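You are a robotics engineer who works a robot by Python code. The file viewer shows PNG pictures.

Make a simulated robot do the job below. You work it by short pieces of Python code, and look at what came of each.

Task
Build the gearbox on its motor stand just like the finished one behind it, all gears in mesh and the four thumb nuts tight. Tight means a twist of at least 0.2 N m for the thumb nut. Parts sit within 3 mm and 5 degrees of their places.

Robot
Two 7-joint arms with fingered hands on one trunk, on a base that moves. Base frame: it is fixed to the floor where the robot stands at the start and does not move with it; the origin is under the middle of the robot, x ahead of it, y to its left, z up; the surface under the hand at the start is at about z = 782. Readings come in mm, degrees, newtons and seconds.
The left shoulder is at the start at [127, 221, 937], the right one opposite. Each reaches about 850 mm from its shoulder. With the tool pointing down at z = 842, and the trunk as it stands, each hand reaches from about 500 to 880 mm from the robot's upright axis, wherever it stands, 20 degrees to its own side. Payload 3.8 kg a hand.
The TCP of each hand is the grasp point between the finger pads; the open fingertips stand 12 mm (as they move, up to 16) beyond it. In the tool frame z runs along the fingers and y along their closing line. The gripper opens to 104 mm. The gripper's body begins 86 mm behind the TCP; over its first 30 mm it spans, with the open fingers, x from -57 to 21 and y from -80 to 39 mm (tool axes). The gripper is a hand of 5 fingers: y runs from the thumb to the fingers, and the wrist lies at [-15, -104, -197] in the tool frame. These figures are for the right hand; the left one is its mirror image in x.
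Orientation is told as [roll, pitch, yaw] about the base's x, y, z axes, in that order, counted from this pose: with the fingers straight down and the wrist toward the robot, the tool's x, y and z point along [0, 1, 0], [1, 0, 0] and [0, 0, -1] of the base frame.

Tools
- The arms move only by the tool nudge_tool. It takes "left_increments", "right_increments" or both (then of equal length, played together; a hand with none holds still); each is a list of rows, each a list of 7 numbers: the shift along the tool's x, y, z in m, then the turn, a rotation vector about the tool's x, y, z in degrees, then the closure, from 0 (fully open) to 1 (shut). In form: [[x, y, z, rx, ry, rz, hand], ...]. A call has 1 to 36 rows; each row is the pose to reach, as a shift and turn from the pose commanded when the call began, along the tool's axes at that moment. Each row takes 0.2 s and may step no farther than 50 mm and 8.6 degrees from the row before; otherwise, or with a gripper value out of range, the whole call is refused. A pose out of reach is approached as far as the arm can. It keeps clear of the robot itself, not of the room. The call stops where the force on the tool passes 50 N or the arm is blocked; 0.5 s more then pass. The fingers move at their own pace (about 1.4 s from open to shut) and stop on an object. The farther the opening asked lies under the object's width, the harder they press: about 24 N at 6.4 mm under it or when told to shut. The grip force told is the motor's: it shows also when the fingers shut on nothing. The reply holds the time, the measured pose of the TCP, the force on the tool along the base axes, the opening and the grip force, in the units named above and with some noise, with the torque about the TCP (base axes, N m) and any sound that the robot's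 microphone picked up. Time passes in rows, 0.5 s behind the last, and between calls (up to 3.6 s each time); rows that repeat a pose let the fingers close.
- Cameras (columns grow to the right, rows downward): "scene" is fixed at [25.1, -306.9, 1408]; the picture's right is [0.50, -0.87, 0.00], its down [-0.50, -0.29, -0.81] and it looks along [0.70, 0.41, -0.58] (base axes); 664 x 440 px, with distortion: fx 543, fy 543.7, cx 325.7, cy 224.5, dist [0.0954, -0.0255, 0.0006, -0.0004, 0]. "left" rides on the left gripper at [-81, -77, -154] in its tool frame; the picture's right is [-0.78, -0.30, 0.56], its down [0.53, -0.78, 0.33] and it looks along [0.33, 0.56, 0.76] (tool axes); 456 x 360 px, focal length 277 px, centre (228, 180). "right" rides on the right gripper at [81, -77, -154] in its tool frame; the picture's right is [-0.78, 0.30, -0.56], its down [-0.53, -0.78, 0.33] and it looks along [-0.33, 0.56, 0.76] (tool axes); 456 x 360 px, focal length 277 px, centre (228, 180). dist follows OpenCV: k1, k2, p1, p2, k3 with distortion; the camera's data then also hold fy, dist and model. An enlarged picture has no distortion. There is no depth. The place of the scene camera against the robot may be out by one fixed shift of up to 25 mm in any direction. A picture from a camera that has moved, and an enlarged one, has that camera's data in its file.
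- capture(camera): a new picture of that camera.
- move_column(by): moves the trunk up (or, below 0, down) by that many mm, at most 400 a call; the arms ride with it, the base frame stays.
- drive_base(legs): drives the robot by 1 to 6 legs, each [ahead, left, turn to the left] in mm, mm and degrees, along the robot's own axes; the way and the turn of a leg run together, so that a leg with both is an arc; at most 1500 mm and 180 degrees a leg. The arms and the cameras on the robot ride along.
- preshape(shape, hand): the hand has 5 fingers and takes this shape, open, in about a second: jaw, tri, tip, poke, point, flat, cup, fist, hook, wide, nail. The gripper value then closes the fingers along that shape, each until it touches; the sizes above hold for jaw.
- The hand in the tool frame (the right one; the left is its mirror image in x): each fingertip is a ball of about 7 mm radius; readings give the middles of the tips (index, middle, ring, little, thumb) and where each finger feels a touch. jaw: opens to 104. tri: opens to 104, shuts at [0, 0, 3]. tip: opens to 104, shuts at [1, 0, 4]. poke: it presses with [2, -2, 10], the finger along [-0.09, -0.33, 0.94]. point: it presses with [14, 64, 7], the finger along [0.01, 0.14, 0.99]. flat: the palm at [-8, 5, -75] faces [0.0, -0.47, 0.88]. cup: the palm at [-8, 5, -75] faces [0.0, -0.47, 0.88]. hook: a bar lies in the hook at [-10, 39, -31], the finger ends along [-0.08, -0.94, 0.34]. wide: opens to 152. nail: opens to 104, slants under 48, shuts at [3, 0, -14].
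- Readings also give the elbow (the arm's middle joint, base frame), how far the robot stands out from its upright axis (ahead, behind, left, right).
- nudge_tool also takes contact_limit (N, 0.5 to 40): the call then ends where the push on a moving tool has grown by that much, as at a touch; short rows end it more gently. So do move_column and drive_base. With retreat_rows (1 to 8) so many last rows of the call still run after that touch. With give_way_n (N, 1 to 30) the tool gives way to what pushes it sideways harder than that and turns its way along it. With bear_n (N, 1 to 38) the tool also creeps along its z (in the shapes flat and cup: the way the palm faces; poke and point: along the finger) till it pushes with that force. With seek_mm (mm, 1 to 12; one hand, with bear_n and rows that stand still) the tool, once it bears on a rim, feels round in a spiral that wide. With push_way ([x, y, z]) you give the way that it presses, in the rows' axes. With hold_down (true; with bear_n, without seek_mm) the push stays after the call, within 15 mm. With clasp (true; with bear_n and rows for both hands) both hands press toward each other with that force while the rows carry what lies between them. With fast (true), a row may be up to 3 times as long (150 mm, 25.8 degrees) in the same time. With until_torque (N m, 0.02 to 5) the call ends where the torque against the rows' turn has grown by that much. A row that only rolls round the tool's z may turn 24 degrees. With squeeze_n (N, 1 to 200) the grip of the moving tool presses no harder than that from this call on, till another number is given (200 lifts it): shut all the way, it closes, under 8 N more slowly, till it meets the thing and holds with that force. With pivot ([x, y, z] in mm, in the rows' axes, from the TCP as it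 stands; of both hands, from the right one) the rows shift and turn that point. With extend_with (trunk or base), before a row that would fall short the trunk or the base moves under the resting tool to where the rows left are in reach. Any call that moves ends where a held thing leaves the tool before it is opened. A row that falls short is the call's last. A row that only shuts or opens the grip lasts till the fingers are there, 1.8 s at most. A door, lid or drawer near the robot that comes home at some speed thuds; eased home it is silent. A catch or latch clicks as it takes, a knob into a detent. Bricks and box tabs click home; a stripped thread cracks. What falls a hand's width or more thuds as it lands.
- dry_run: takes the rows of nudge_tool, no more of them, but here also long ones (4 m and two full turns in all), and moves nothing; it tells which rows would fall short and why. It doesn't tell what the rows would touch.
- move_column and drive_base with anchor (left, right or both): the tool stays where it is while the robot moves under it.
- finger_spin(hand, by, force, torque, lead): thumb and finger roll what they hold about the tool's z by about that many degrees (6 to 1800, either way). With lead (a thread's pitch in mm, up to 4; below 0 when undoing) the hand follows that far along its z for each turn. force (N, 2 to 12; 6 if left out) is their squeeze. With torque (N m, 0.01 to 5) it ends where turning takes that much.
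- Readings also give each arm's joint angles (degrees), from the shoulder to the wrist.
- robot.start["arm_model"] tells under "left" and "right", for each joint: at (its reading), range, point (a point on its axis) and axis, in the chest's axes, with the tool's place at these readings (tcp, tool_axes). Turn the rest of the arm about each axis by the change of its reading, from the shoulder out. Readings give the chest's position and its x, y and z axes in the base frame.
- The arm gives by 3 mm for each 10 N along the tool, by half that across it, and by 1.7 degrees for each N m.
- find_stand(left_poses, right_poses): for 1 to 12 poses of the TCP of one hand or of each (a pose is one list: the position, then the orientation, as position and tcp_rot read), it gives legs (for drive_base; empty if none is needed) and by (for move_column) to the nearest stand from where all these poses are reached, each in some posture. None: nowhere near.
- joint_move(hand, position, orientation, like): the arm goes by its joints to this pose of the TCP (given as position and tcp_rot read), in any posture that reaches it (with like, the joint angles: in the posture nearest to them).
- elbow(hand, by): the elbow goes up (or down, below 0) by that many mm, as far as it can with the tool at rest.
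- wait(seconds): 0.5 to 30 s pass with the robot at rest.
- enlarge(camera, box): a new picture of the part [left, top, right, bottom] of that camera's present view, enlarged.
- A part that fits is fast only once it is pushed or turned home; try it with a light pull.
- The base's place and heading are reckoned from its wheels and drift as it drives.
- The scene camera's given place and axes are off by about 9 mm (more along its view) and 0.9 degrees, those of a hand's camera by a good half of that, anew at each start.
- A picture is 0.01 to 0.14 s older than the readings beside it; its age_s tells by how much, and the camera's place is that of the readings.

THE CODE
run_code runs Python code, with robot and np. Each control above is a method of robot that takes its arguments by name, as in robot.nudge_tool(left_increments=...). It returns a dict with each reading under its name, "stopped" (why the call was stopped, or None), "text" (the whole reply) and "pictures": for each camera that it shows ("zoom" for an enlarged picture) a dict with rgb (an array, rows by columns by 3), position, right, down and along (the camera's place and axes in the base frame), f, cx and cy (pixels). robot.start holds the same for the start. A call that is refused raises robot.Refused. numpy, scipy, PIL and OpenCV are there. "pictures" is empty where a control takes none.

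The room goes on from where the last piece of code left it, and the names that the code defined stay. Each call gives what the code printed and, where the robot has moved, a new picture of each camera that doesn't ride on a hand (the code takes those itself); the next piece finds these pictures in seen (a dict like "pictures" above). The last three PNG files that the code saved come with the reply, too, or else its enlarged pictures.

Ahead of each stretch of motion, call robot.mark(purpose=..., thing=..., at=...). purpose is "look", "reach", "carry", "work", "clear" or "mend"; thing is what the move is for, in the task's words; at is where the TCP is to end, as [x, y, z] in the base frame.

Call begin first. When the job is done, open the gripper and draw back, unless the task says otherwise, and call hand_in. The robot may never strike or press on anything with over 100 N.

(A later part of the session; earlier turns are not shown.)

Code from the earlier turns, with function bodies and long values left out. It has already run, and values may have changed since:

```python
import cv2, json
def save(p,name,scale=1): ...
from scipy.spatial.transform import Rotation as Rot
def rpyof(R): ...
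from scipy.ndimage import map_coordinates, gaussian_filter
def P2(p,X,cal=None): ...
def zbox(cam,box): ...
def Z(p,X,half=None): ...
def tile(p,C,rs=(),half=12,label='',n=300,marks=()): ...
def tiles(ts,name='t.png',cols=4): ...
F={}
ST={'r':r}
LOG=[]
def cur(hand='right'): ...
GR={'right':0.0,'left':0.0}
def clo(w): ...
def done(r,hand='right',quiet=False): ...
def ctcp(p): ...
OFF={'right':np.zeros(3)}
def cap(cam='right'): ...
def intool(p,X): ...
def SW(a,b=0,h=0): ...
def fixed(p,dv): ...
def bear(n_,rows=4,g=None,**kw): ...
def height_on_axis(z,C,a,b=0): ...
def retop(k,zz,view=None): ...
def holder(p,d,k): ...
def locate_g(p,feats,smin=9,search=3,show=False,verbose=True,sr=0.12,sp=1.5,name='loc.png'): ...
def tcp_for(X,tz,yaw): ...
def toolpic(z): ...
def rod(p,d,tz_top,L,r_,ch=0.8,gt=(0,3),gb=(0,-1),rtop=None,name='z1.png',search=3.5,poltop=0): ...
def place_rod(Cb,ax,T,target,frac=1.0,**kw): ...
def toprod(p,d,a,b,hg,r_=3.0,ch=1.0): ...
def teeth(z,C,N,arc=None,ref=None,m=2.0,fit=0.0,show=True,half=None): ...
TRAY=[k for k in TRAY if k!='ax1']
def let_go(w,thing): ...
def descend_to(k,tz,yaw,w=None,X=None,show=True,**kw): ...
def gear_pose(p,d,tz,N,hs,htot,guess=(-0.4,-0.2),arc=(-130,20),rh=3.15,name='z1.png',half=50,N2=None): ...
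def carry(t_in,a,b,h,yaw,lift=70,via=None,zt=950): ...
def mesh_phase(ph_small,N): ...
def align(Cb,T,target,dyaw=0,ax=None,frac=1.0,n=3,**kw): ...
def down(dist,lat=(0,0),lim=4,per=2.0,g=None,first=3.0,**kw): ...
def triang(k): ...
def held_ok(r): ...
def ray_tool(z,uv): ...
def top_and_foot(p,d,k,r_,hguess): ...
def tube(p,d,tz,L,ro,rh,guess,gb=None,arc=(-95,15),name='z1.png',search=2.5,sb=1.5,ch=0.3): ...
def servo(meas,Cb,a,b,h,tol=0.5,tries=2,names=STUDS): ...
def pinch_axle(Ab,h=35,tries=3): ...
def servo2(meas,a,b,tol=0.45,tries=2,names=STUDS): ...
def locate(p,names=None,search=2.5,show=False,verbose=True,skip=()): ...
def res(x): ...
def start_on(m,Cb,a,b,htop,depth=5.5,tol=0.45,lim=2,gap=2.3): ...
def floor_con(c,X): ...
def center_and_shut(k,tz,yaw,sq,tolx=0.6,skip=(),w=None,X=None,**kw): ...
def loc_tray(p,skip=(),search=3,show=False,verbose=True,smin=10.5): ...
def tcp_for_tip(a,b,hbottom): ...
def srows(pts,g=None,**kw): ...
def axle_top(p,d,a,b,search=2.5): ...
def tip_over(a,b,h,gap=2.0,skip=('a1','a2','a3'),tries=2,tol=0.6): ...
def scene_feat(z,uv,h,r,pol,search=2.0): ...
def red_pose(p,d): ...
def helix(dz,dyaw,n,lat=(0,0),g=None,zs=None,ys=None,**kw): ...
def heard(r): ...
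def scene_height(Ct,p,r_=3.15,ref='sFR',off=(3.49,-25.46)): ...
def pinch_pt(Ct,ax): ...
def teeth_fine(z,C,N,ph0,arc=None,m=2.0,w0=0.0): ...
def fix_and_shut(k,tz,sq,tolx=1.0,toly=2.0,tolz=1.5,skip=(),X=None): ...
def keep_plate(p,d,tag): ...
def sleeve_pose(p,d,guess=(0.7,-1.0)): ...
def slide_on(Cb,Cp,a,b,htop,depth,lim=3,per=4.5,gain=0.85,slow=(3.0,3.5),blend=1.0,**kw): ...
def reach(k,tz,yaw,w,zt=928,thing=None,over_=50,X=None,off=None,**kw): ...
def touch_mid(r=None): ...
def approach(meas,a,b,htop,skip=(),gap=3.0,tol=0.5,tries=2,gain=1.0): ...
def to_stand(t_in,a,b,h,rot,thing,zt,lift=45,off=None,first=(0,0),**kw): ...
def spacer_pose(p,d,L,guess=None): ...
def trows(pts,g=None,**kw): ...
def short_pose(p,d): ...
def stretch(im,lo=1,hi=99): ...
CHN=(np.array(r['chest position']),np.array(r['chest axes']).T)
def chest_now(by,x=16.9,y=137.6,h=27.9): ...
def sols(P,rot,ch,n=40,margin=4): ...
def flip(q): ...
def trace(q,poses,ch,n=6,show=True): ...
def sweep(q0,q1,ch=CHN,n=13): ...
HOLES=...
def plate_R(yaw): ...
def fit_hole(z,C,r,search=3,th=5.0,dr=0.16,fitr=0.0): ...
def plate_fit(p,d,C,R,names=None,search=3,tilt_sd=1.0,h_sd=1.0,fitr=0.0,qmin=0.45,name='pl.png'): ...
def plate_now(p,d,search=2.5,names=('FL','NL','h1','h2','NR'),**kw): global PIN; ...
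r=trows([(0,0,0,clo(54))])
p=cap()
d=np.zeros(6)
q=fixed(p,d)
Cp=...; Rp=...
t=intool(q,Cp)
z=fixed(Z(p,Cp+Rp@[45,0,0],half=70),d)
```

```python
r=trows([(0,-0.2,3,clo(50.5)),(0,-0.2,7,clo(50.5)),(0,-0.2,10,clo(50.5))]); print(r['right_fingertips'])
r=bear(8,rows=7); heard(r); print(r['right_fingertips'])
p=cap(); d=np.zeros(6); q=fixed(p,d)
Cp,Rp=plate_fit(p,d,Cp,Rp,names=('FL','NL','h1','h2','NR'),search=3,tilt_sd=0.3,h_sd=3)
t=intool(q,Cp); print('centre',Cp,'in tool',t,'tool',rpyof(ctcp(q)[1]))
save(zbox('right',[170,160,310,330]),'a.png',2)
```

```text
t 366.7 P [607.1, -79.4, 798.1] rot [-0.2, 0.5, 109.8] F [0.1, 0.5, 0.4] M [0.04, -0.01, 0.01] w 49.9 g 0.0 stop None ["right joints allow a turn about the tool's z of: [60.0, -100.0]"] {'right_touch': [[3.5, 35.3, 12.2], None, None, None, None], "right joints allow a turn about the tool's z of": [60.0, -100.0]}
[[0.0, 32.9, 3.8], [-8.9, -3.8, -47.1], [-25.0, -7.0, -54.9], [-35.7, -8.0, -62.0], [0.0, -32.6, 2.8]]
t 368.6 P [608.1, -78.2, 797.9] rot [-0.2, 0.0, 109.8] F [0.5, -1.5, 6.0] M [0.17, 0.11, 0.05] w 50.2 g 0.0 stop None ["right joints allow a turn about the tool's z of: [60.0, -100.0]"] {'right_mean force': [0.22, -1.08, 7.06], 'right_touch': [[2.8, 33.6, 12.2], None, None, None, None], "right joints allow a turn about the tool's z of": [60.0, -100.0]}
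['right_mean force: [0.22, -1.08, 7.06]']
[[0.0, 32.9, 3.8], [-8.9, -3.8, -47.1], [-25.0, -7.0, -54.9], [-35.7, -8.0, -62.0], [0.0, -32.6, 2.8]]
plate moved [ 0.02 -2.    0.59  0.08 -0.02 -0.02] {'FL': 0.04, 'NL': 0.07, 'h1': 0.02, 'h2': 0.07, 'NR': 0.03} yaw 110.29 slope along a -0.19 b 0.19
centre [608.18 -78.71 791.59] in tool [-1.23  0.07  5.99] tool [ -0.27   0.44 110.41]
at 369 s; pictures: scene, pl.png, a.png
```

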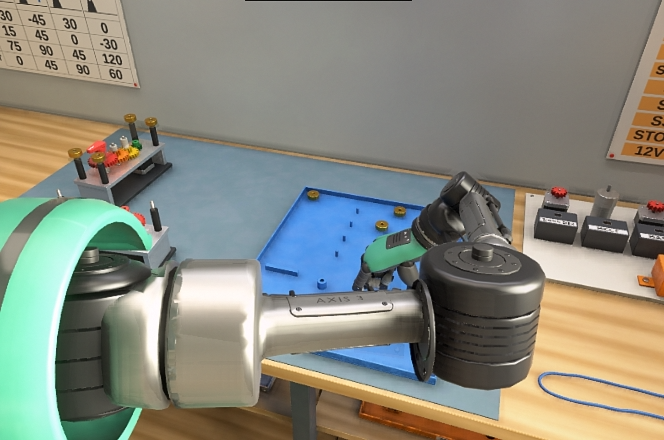

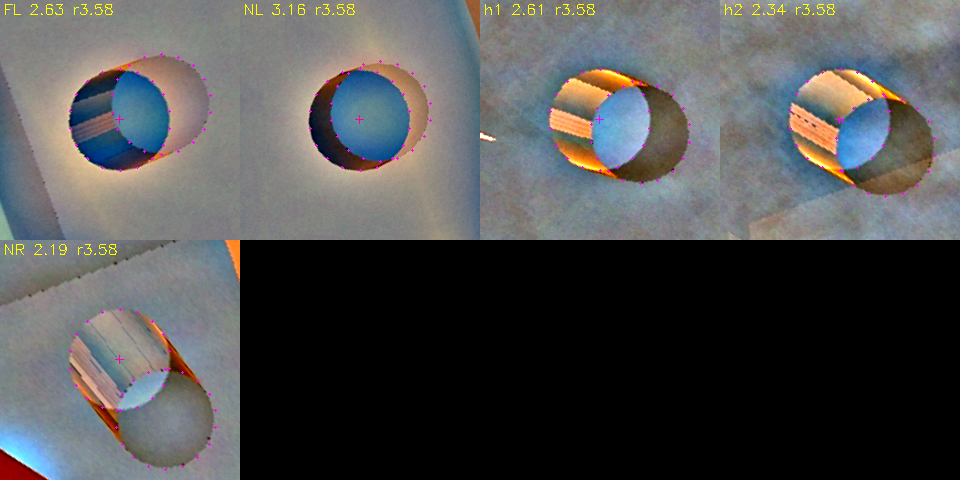

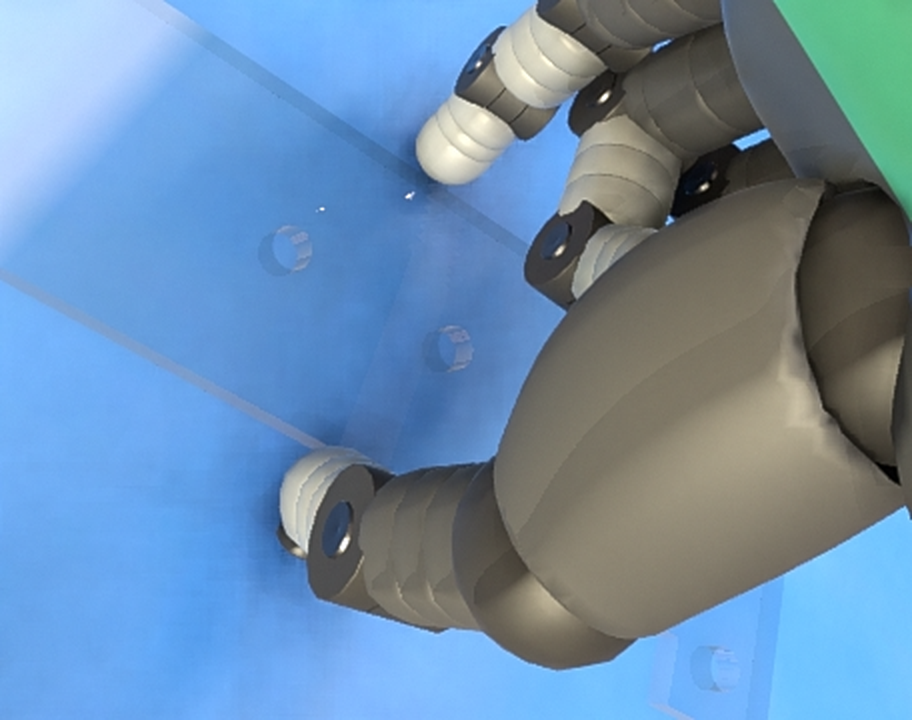

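```python
g0=GR['right']
r=done(robot.nudge_tool(right_increments=[[0,0,0,-0.7,0,0,g0],[0,0,0,-1.3,0,0,g0]]+[[0,0,0,-1.3,0,0,g0]]*3,bear_n=6)); heard(r); print(r['right_fingertips'])
def mom(r): Rt=cur()[1]; Fm=Rt.T@np.array(r.get('right_mean force',r['right_force'])); M=Rt.T@np.array(r['right_moment']); print('F tool',Fm,'M tool',M,'load at y %.0f'%(1000*M[0]/Fm[2]))
mom(r)
p=cap(); d=np.zeros(6); q=fixed(p,d)
Cp,Rp=plate_fit(p,d,Cp,Rp,names=('FL','NL','h1','h2','NR'),search=3,tilt_sd=0.3,h_sd=3)
print('centre',intool(q,Cp),'edges',intool(q,Cp+Rp@[0,25,0]),intool(q,Cp+Rp@[0,-25,0]))
```

```text
t 370.1 P [607.0, -80.3, 796.7] rot [-0.4, -0.4, 109.9] F [0.1, -0.9, 5.3] M [-0.11, -0.02, -0.01] w 44.1 g 1.6 stop None ["right joints allow a turn about the tool's z of: [60.0, -100.0]"] {'right_mean force': [0.8, -1.05, 5.91], 'right_touch': [[-0.3, 24.8, 6.7], None, None, None, [0.8, -28.4, 9.1]], "right joints allow a turn about the tool's z of": [60.0, -100.0]}
['right_mean force: [0.8, -1.05, 5.91]']
[[0.2, 28.9, 3.7], [-9.3, -3.2, -53.5], [-24.7, -6.6, -59.7], [-35.7, -8.9, -66.5], [0.2, -29.1, 2.6]]
F tool [-0.44 -1.22 -5.92] M tool [0.11 0.02 0.01] load at y -19
plate moved [ 1.42  0.23 -0.57  0.02 -0.05 -0.01] {'FL': 0.03, 'NL': 0.06, 'h1': 0.03, 'h2': 0.04, 'NR': 0.02} yaw 110.29 slope along a -0.25 b 0.19
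centre [-1.5   0.24  6.2 ] edges [-1.58 25.24  6.16] [ -1.43 -24.76   6.23]
at 370 s; pictures: scene, pl.png
```

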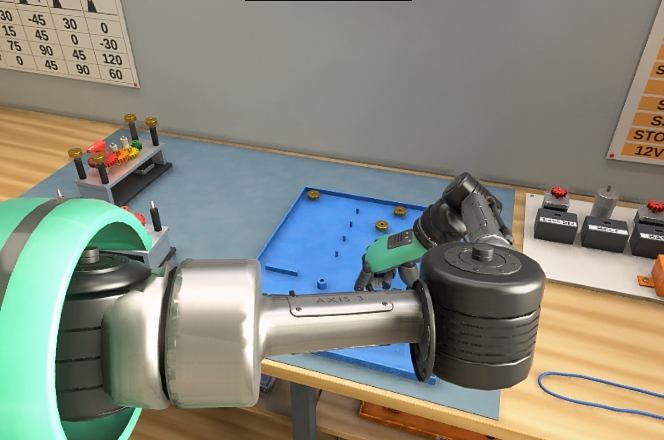

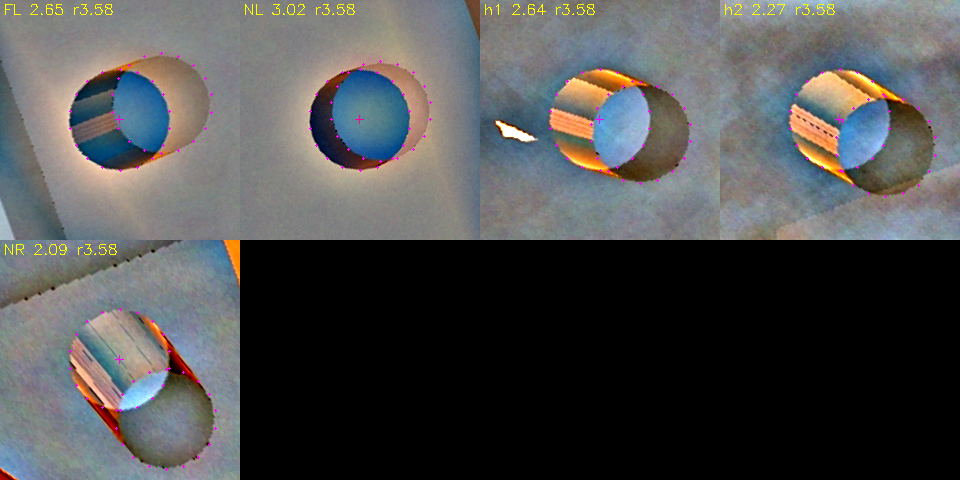

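```python
X=Cp+Rp@[115,0,-5]; print(P2(q,X)); z=fixed(Z(p,X,half=110),d)
Xf=X.copy(); 
t1=tile(z,Xf,half=70,n=700,label='floor'); t2=tile(z,Xf+[0,0,12.4],half=70,n=700,label='wall top')
tiles([t1,t2],'a.png'); print(Xf,Cp); save(p,'b.png',2)
```

```text
[ 64.99 139.39]
[ 501.75 -118.33  785.53] [609.6  -78.48 791.02]
at 370 s; pictures: a.png, b.png
```

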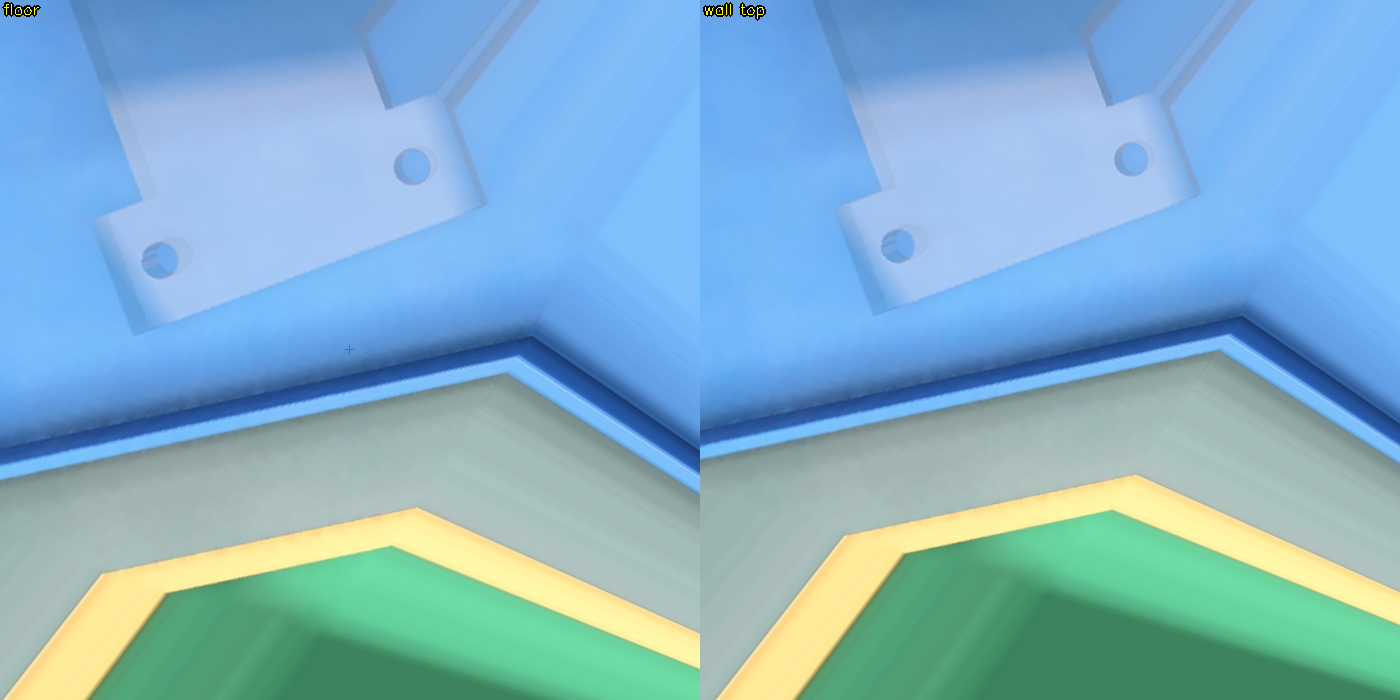

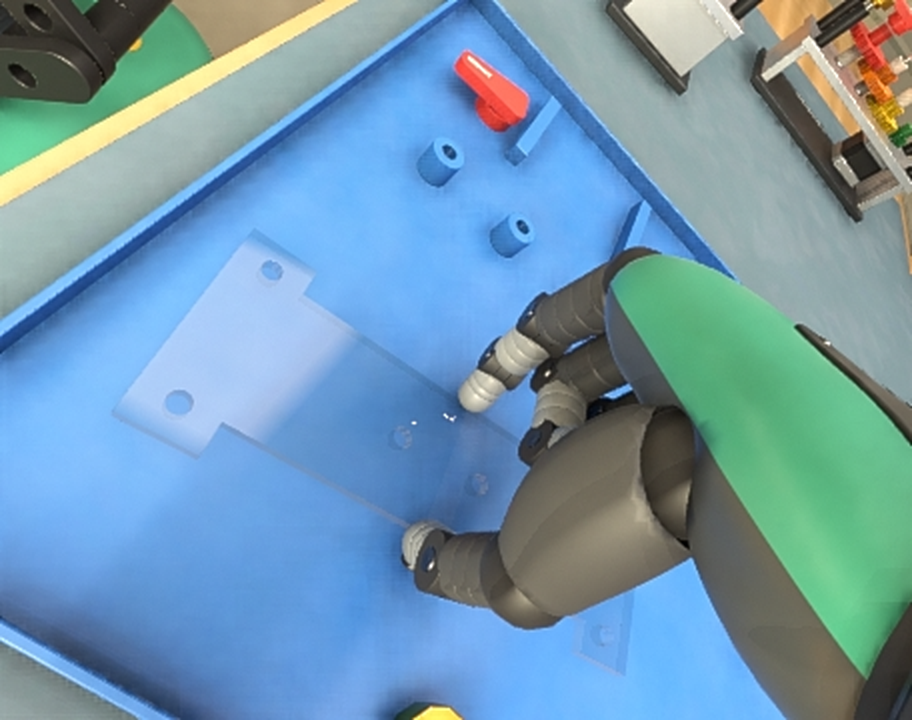

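```python
robot.mark(purpose="reach",thing="clear plate, by its near end",at=(cur()[0]+cur()[1]@[83,0,0]).tolist())
g1=clo(82)
test=[[0.083,0,-0.004,0,0,0,g1],[0.083,0,-0.018,0,4.3,0,g1],[0.125,0,-0.018,0,4.3,0,g1],[0.125,0,-0.012,0,4.3,0,g1],[0.042,0,-0.008,0,4.3,0,g1]]
print(robot.dry_run(right_increments=test)['text'])
r=trows([(0,0,-4,clo(56)),(0,0,-8,clo(70)),(10,0,-9,g1),(35,0.2,-9,g1),(65,0.3,-8,g1),(80,0.4,-6,g1),(82.8,0.4,-4,g1)]); heard(r); print(r['right_fingertips'])
p=cap(); d=np.zeros(6); q=fixed(p,d)
Cp,Rp=plate_fit(p,d,Cp,Rp,names=('FL','NL','h1','h2','NR','big','FR'),search=3.5,tilt_sd=0.3,h_sd=3)
print('ear edges',intool(q,Cp+Rp@[84.2,36,0]),intool(q,Cp+Rp@[84.2,-36,0]))
save(p,'a.png',2)
```

```text
every row is in reach
right fingertips at the last pose, as now bent (base frame): [[559.0, -67.0, 798.0], [582.0, -93.0, 854.0], [599.0, -91.0, 860.0], [610.0, -88.0, 865.0], [579.0, -121.0, 799.0]]
t 371.9 P [529.4, -107.5, 799.8] rot [-0.3, -0.6, 109.8] F [0.3, 0.4, -0.9] M [-0.01, 0.0, 0.0] w 82.4 g 0.0 stop None ["right joints allow a turn about the tool's z of: [70.0, -110.0]"] {"right joints allow a turn about the tool's z of": [70.0, -110.0]}
[]
[[-0.1, 48.5, 4.4], [-8.5, -4.2, -47.0], [-25.3, -7.2, -56.0], [-35.8, -9.1, -62.1], [0.0, -50.1, 2.8]]
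plate moved [-0.74  0.81  0.55 -0.12  0.16  0.07] {'FL': 0.01, 'NL': 0.01, 'h2': 4.56, 'big': 0.01} yaw 110.36 slope along a -0.05 b 0.13
ear edges [-0.72 35.81  8.05] [ -0.61 -36.19   7.73]
at 372 s; pictures: scene, pl.png, a.png
```

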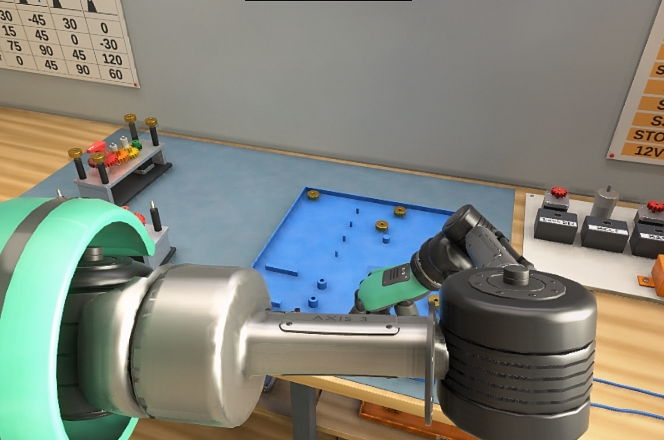

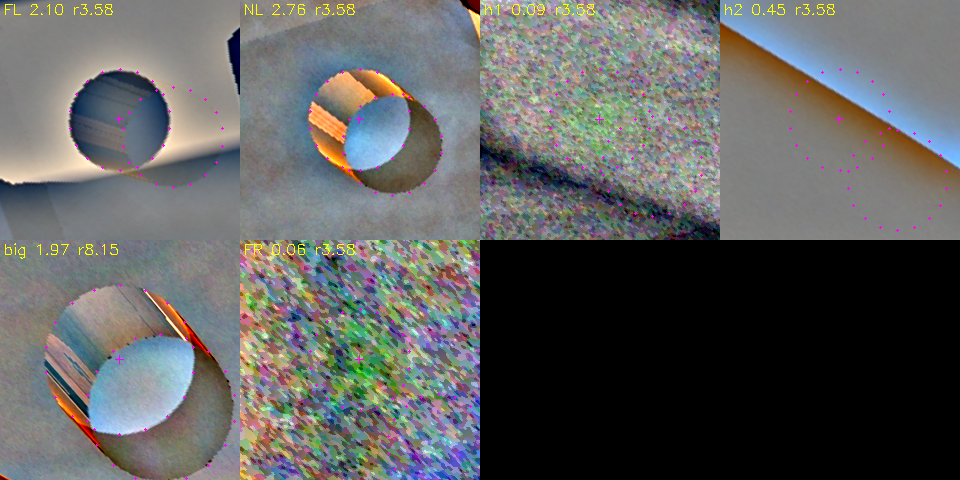

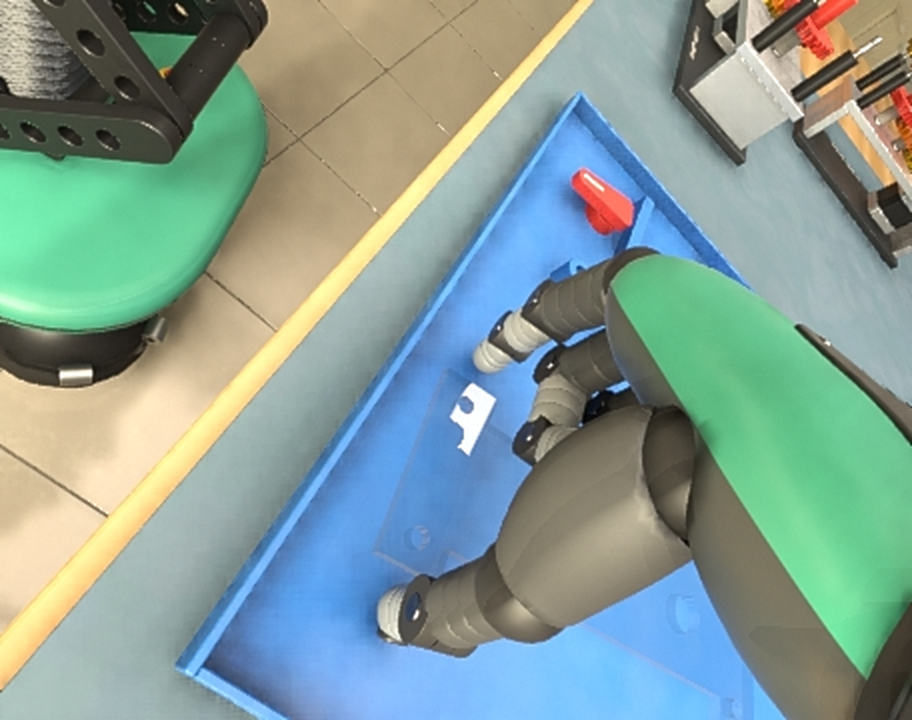

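```python
r=trows([(0,0.3,0.7,clo(75)),(0,0.3,1.4,clo(75))])
r=bear(5,rows=6,squeeze_n=2.5); heard(r); print(r['right_fingertips']); mom(r)
p=cap(); q=fixed(p,d)
Cp,Rp=plate_fit(p,d,Cp,Rp,names=('FL','NL','big','NR'),search=2.5,tilt_sd=0.2,h_sd=3)
print('ear edges',intool(q,Cp+Rp@[84.2,36,0]),intool(q,Cp+Rp@[84.2,-36,0]))
save(zbox('right',[170,260,246,340]),'a.png',1.5)
```

```text
t 373.3 P [529.3, -107.8, 797.3] rot [-0.4, -0.5, 109.8] F [-0.3, -0.3, 0.7] M [0.01, 0.0, 0.01] w 79.3 g 0.1 stop None ["right joints allow a turn about the tool's z of: [70.0, -110.0]"] {"right joints allow a turn about the tool's z of": [70.0, -110.0]}
t 375.0 P [530.1, -105.8, 795.6] rot [-0.3, -0.2, 109.7] F [1.2, 0.2, 4.7] M [-0.07, 0.02, -0.01] w 73.6 g 0.9 stop None ["right joints allow a turn about the tool's z of: [70.0, -110.0]"] {'right_mean force': [-0.23, -0.64, 4.71], 'right_touch': [[3.6, 47.4, 12.3], None, None, None, [4.1, -50.8, 10.9]], "right joints allow a turn about the tool's z of": [70.0, -110.0]}
['right_mean force: [-0.23, -0.64, 4.71]']
[[0.4, 43.0, 4.4], [-9.1, -4.4, -51.6], [-24.8, -6.3, -58.3], [-36.2, -8.4, -65.0], [0.0, -46.1, 3.5]]
F tool [ 0.41 -0.51 -4.71] M tool [0.06 0.04 0.01] load at y -13
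plate moved [-1.54 -0.52 -0.14 -0.06  0.09 -0.05] {'FL': 0.02, 'NL': 0.02, 'big': 0.01} yaw 110.31 slope along a 0.05 b 0.10
ear edges [-0.3  34.61  5.47] [ -0.17 -37.39   5.31]
at 375 s; pictures: scene, pl.png, a.png
```

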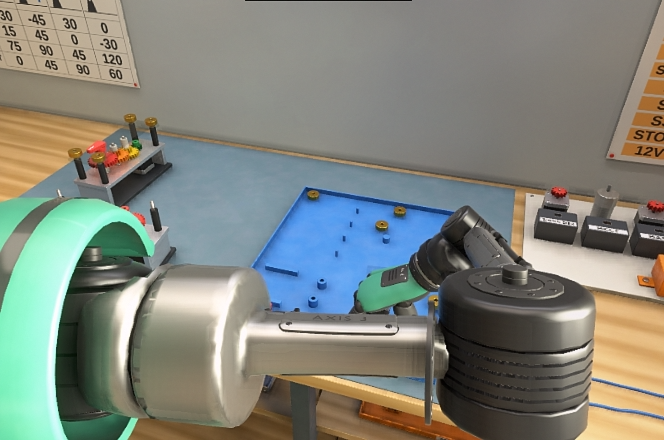

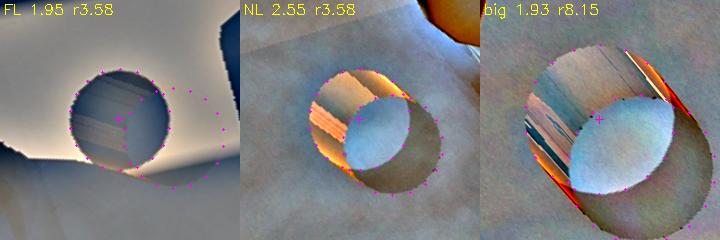

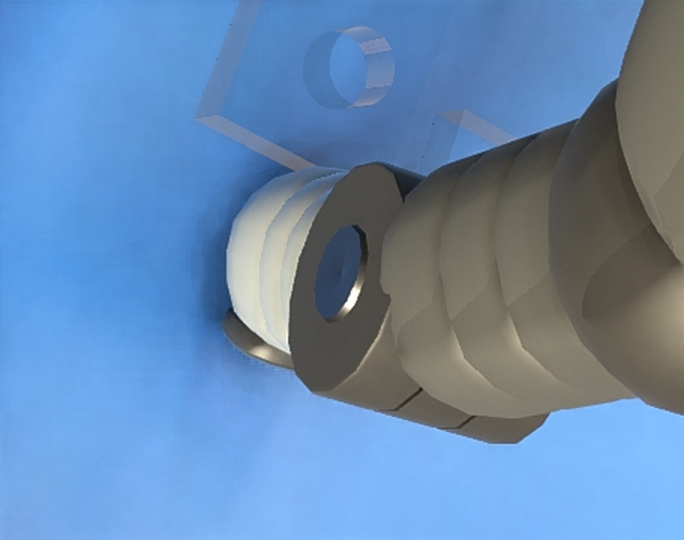

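```python
r=done(robot.nudge_tool(right_increments=[[0,0,0,0,0,0,1.0]]*2,bear_n=2.5,squeeze_n=3.5)); GR['right']=1.0; heard(r); print(r['right_fingertips']); mom(r)
p=cap(); q=fixed(p,d)
Cp,Rp=plate_fit(p,d,Cp,Rp,names=('FL','NL','big','NR'),search=2.5,tilt_sd=0.2,h_sd=3)
print('ear edges',intool(q,Cp+Rp@[84.2,36,0]),intool(q,Cp+Rp@[84.2,-36,0]))
```

```text
t 375.9 P [530.2, -105.9, 795.7] rot [-0.3, -0.5, 109.9] F [0.5, -1.8, 3.9] M [-0.07, 0.0, 0.01] w 66.1 g 3.0 stop None ["right joints allow a turn about the tool's z of: [70.0, -110.0]"] {'right_mean force': [-0.18, -0.62, 3.72], 'right_touch': [[0.1, 36.3, 8.2], None, None, None, [1.4, -40.8, 8.4]], "right joints allow a turn about the tool's z of": [70.0, -110.0]}
['right_mean force: [-0.18, -0.62, 3.72]']
[[-0.3, 40.1, 4.1], [-8.5, -3.6, -53.9], [-24.9, -6.5, -61.3], [-37.5, -6.5, -67.3], [0.1, -42.2, 3.2]]
F tool [ 0.36 -0.49 -3.73] M tool [ 0.07  0.02 -0.01] load at y -18
plate moved [-0.1  -0.02  0.13 -0.1   0.02 -0.19] {'FL': 0.02, 'NL': 0.02, 'big': 0.01} yaw 110.12 slope along a 0.10 b 0.02
ear edges [-0.23 35.1   5.45] [  0.14 -36.9    5.15]
at 376 s; pictures: scene, pl.png
```

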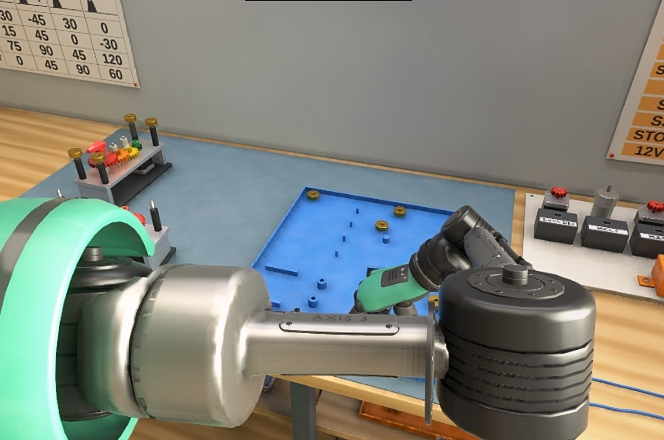

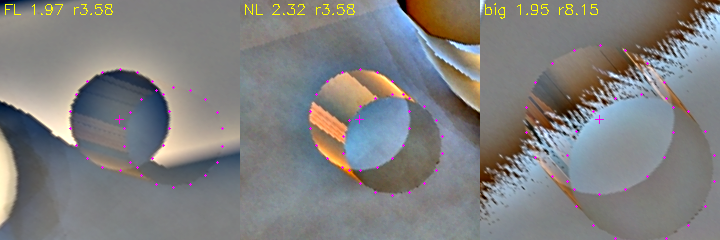

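```python
robot.mark(purpose="carry",thing="clear plate, its end onto the tray's wall",at=(cur()[0]+cur()[1]@[42,0,-13]).tolist())
pts=[(0,-2,0),(0,-5,0.9),(0,-10,2.3),(2,-15,3.7),(8,-17.5,4.2),(17,-17.5,4.2),(27,-17.5,4.2),(36,-17.5,4.2),(41,-17.3,4.2),(42,-16.5,4.2)]
r=done(robot.nudge_tool(right_increments=[[x/1000,0,z_/1000,0,ry,0,1.0] for x,z_,ry in pts])); heard(r); print(r['right_fingertips'])
p=cap(); q=fixed(p,d); save(p,'a.png',2)
if r['stopped'] is None:
    T,Rt=ctcp(q); Rg=Rot.from_rotvec(Rp[:,1]*(-4.9 if (Rot.from_rotvec(Rp[:,1]*-4.9,degrees=True).as_matrix()@Rp)[2,0]>0 else 4.9),degrees=True).as_matrix()@Rp
    Cg=T+Rt@[0,-0.9,5.3]-Rg@[84.2,0,0]
    Cp,Rp=plate_fit(p,d,Cg,Rg,names=('FL','NL','big','NR'),search=3,tilt_sd=1,h_sd=2)
    print('ear edges',intool(q,Cp+Rp@[84.2,36,0]),intool(q,Cp+Rp@[84.2,-36,0]),Cp)
```

```text
t 377.2 P [530.4, -106.7, 803.1] rot [1.9, -0.8, 109.9] F [-0.5, 0.2, 0.0] M [0.01, -0.01, 0.01] w 42.1 g 3.9 stop stopped in row 5 (right hand): the held thing left the tool; the commanded pose is now the measured one ["right joints allow a turn about the tool's z of: [70.0, -110.0]", 'stopped in row 5 (right hand): the held thing left the tool; the commanded pose is now the measured one'] {"right joints allow a turn about the tool's z of": [70.0, -110.0]}
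['stopped in row 5 (right hand): the held thing left the tool; the commanded pose is now the']
[[0.2, 27.4, 3.6], [-9.3, -3.3, -53.9], [-24.7, -6.5, -61.8], [-37.5, -6.5, -67.3], [-0.3, -27.9, 3.3]]
at 377 s; pictures: scene, a.png
```

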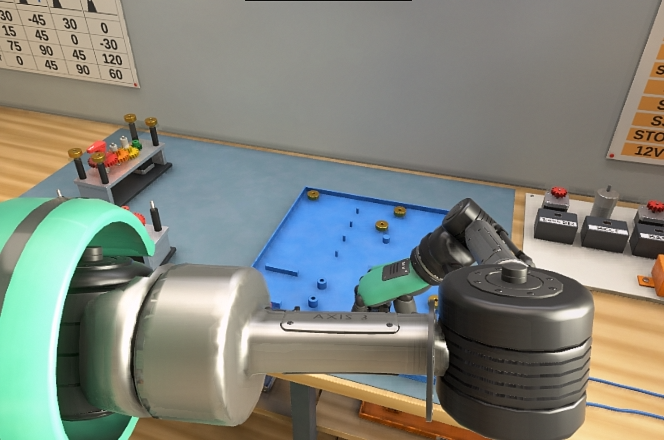

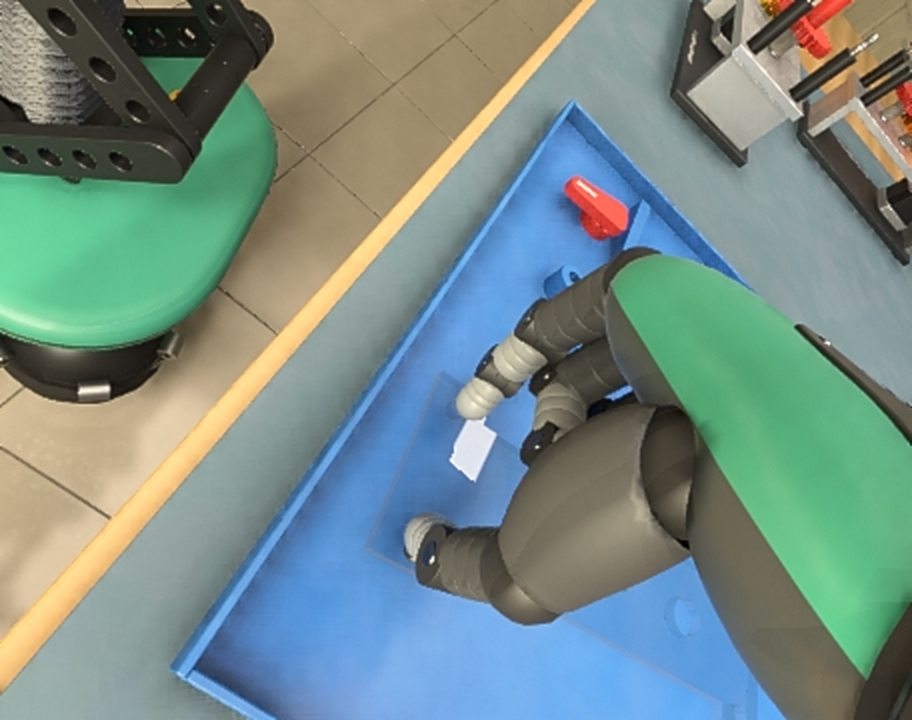

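```python
p=cap(); d=np.zeros(6); q=fixed(p,d); print(ST['r']['right_fingertips'])
Cp,Rp=plate_fit(p,d,np.array([607.5,-78.3,791.5]),plate_R(110.2),names=('FL','NL','big','NR','h1'),search=3.5,tilt_sd=0.2,h_sd=2); print(Cp)
UV=np.array([[np.cos(np.radians(12)),np.sin(np.radians(12))],[-np.sin(np.radians(12)),np.cos(np.radians(12))]])
zf=Cp[2]-5
Xc=np.r_[UV.T@[475,-280],zf]; print(P2(q,Xc)); z=fixed(Z(p,Xc,half=75),d)
save(z,'a.png',2); tiles([tile(z,Xc,half=35,n=560,label='floor'),tile(z,Xc+[0,0,12.4],half=35,n=560,label='top')],'b.png')
print('plate u,v',UV@Cp[:2],'nutD',UV@F['nutD'][:2])
```

```text
[[0.2, 27.4, 3.6], [-9.3, -3.3, -53.9], [-24.7, -6.5, -61.8], [-37.5, -6.5, -67.3], [-0.3, -27.9, 3.3]]
plate moved [ 0.04  1.09  1.06 -0.07  0.13 -0.78] {'FL': 0.02, 'NL': 0.02, 'big': 0.01} yaw 109.42 slope along a 0.14 b -0.02
[607.54 -77.21 792.56]
[138.69 310.68]
plate u,v [ 578.21 -201.83] nutD [ 612.53 -277.96]
at 379 s; pictures: pl.png, a.png, b.png
```

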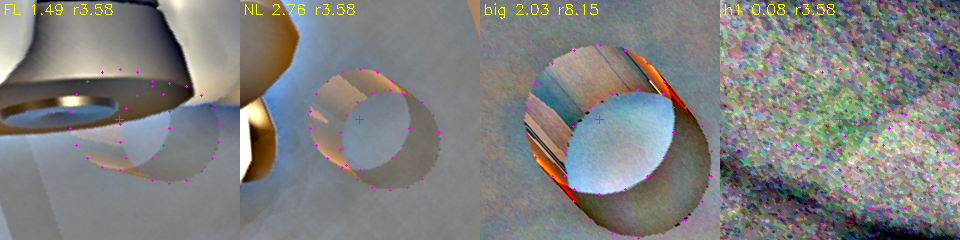

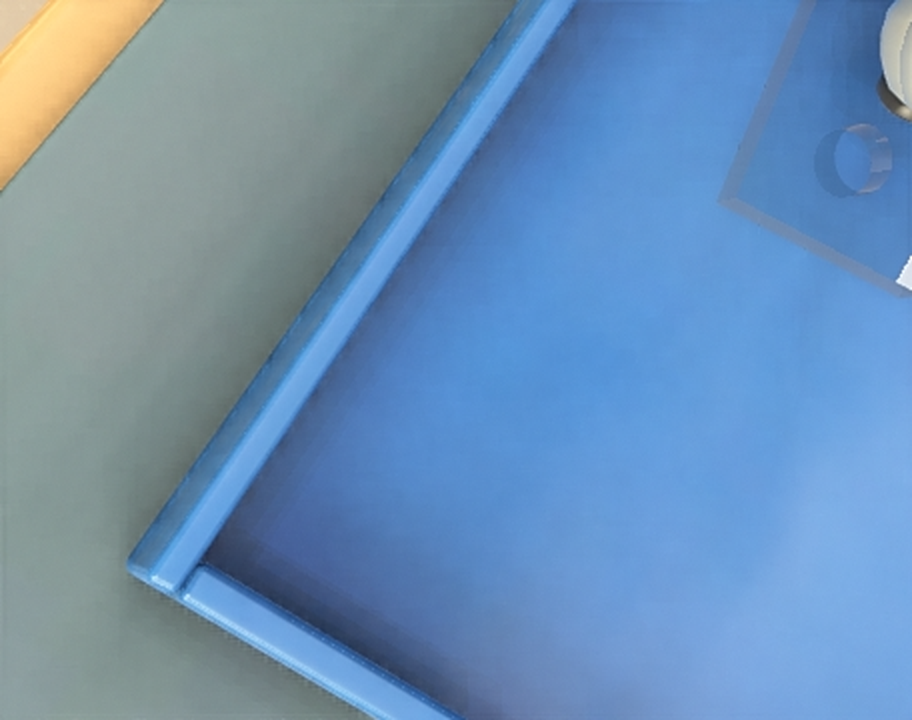

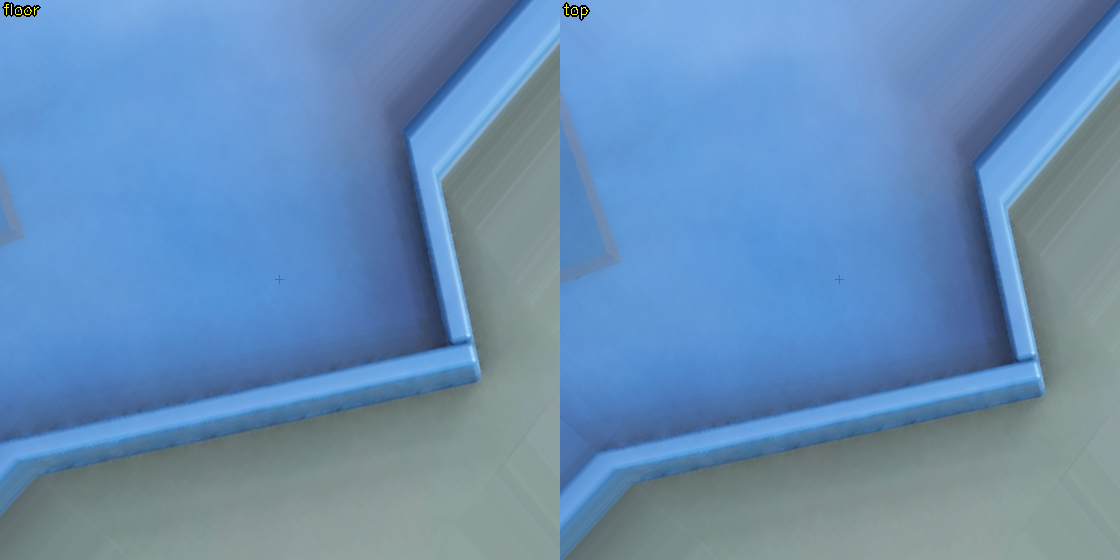

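```python
import inspect
p=cap('right'); save(p,'r.png',2)
s=robot.capture(camera='scene')['pictures']['scene']
save(s,'s.png',2)
print(cur())
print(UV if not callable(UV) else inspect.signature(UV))
print(Cp,Rp)
print(HOLES)
print(TRAY, {k:F[k] for k in F})
print(CHN)
print(LOG[-1] if len(LOG) else None)
```

```text
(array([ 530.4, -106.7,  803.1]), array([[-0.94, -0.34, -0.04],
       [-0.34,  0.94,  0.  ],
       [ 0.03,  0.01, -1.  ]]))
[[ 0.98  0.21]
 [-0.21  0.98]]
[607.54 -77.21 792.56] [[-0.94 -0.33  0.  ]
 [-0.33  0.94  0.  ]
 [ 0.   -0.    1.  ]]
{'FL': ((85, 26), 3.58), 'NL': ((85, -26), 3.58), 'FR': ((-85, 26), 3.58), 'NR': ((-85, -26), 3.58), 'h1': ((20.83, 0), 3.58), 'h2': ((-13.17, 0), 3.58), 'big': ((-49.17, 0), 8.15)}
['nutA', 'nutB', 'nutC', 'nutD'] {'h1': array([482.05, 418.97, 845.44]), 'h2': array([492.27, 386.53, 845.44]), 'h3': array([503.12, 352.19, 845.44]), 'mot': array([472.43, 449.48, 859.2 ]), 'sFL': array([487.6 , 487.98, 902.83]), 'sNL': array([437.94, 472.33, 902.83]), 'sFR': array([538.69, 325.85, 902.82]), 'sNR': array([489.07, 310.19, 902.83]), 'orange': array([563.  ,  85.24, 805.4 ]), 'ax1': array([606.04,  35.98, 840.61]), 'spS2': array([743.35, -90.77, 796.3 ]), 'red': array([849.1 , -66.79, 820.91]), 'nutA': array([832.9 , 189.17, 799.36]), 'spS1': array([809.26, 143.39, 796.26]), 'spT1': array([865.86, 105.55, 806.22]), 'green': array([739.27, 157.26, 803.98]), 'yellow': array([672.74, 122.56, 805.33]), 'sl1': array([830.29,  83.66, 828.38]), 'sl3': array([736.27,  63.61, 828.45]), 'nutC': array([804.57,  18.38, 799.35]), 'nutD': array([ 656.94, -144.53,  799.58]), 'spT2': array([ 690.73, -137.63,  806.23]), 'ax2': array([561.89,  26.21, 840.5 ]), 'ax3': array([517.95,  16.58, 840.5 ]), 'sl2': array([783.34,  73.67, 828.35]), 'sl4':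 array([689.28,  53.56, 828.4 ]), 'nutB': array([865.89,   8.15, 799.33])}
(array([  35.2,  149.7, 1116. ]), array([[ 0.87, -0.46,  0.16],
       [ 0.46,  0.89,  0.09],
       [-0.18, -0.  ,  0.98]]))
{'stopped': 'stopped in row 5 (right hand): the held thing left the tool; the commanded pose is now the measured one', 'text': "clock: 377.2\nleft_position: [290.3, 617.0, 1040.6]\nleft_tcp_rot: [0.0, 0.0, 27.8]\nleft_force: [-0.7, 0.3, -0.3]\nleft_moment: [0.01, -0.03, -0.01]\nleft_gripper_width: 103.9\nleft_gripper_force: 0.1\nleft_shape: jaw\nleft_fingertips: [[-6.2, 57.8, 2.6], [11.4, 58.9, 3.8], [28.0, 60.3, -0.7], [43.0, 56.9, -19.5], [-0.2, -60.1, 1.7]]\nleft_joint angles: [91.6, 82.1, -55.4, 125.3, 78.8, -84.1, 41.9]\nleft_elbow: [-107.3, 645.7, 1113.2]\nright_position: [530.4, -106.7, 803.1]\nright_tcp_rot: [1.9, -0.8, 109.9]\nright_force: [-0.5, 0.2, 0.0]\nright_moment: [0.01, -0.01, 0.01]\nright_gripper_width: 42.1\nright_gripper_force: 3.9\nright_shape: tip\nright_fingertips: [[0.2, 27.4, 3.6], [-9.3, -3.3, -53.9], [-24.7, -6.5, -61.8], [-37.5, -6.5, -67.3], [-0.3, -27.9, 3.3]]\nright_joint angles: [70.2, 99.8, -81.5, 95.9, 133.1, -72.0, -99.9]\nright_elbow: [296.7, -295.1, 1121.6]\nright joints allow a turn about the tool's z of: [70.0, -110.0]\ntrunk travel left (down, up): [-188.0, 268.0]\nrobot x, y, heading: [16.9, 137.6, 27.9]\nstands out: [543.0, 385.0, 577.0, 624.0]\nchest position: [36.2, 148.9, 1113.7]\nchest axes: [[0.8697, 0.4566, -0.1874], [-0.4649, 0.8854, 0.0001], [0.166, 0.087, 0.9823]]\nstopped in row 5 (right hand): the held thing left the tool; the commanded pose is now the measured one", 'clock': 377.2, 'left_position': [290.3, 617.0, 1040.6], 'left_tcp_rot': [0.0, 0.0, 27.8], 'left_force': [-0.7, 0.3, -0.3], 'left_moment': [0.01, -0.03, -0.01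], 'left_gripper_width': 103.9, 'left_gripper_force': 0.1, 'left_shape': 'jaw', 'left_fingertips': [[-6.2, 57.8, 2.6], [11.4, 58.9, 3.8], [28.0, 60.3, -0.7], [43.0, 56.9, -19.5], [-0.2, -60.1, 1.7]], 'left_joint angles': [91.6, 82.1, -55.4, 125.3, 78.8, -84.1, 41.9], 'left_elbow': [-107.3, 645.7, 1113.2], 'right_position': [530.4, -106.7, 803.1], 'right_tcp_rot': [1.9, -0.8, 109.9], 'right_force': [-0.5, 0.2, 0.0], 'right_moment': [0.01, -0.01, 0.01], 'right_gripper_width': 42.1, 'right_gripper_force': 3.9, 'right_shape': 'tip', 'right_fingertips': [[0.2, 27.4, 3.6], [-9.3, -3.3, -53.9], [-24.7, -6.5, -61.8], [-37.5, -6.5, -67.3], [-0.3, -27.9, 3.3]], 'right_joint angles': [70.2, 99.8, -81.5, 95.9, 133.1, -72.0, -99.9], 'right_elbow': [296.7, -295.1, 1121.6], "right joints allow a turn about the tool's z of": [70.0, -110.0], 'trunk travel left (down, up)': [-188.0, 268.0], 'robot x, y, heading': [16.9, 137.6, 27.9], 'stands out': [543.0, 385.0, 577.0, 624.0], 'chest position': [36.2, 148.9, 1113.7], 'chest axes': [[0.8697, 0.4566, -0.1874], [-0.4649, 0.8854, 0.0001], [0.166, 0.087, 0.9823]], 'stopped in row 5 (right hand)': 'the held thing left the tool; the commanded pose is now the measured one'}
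at 379 s; pictures: r.png, s.png
```

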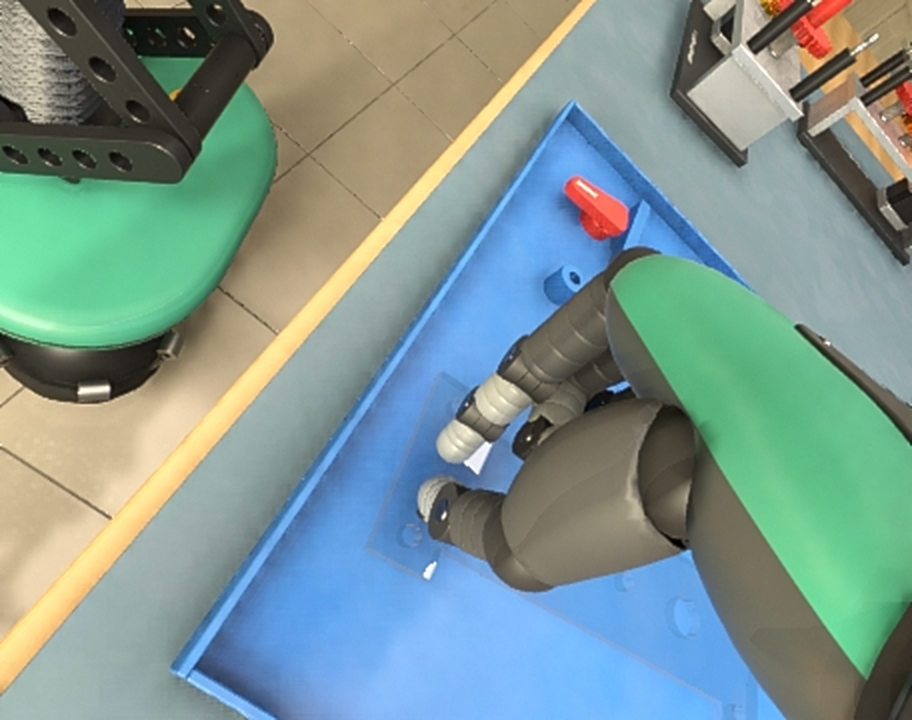

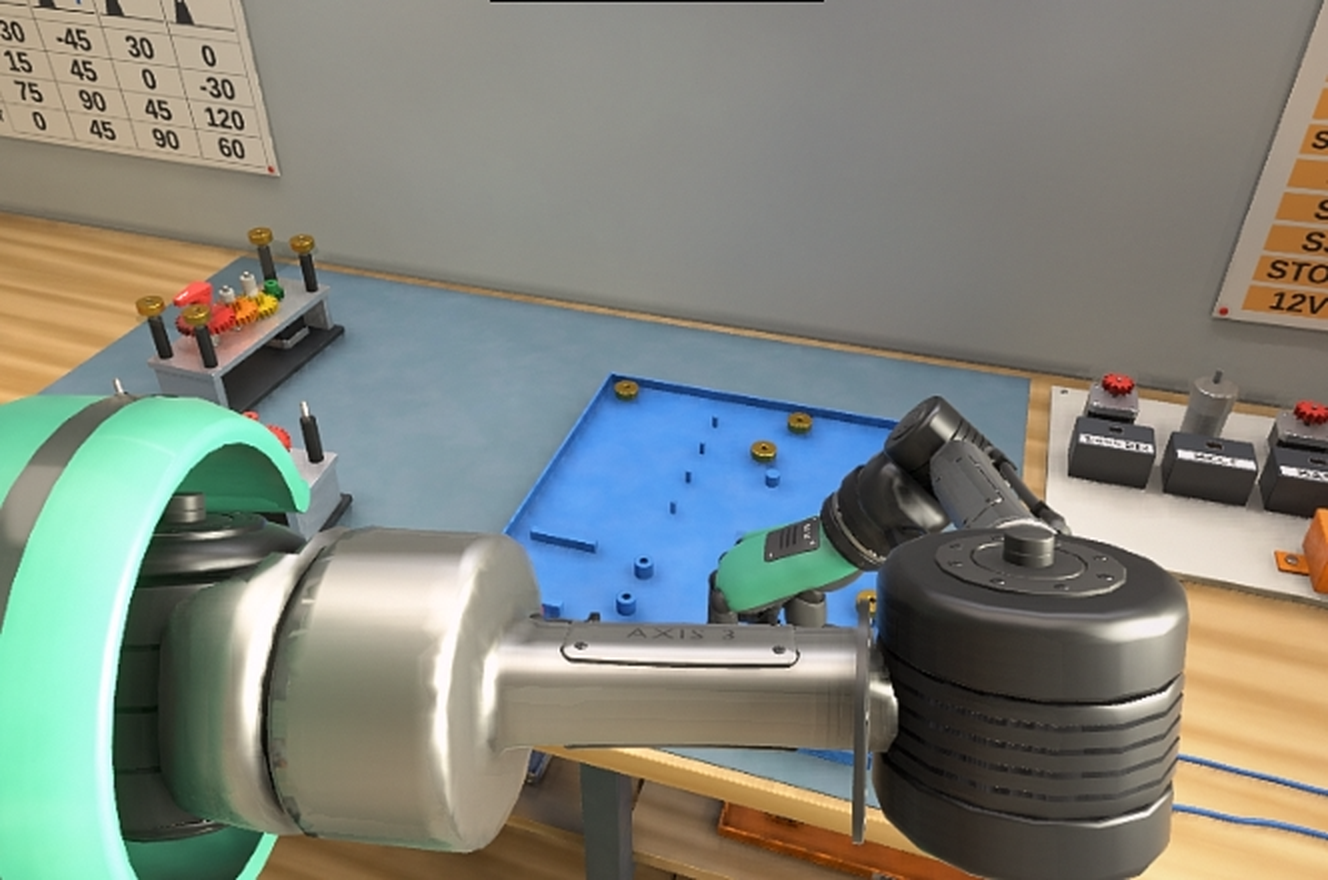

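```python
np.set_printoptions(precision=2,suppress=True)
p=cap(); print(OFF)
d0=np.zeros(6)
Cq,Rq=plate_fit(p,d0,Cp,Rp,search=4,tilt_sd=0.2,h_sd=1.5)
print(Cq,UV@Cq[:2])
OUT=np.array([(95.7,36),(72.8,36),(72.8,25),(-72.8,25),(-72.8,36),(-95.7,36),(-95.7,-36),(-72.8,-36),(-72.8,-25),(72.8,-25),(72.8,-36),(95.7,-36),(95.7,36)])
def outline(im,z,C,Rr,scale,col=(255,0,255),hs=(0,),step=4):
    for h in hs:
        for A_,B_ in zip(OUT[:-1],OUT[1:]):
            n=int(np.linalg.norm(B_-A_)/step)+1
            for t in np.linspace(0,1,n+1):
                x=A_+(B_-A_)*t; uv=P2(z,C+Rr@[x[0],x[1],h])*scale-0.5
                cv2.circle(im,(int(round(uv[0])),int(round(uv[1]))),1,col,-1)
    return im
def W3(u,v,z): return np.r_[UV.T@[u,v],z]
def wall(im,z,scale):
    for zz,col in ((786.5,(0,255,0)),(798.9,(255,255,0))):
        for v in np.arange(-298,0,6):
            uv=P2(z,W3(461.4,v,zz))*scale-0.5; cv2.circle(im,(int(round(uv[0])),int(round(uv[1]))),1,col,-1)
        for u in np.arange(461.4,800,6):
            uv=P2(z,W3(u,-298,zz))*scale-0.5; cv2.circle(im,(int(round(uv[0])),int(round(uv[1]))),1,col,-1)
    return im
z=zbox('right',[70,140,350,360]); im=cv2.resize(z['rgb'],None,fx=2,fy=2,interpolation=cv2.INTER_CUBIC)
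print(im.shape, z['f'])
outline(im,z,Cq,Rq,2); wall(im,z,2)
from PIL import Image
Image.fromarray(im).save('z1.png')
```

```text
{'right': array([ 1.97, -0.81, -2.47])}
plate moved [0.   0.   0.02 0.   0.02 0.  ] {'FL': 0.01, 'NL': 0.03, 'h2': 0.08, 'big': 0.05} yaw 109.43 slope along a 0.16 b -0.01
[607.54 -77.2  792.58] [ 578.21 -201.83]
(720, 912, 3) 451.5
at 379 s; pictures: pl.png, z1.png
```

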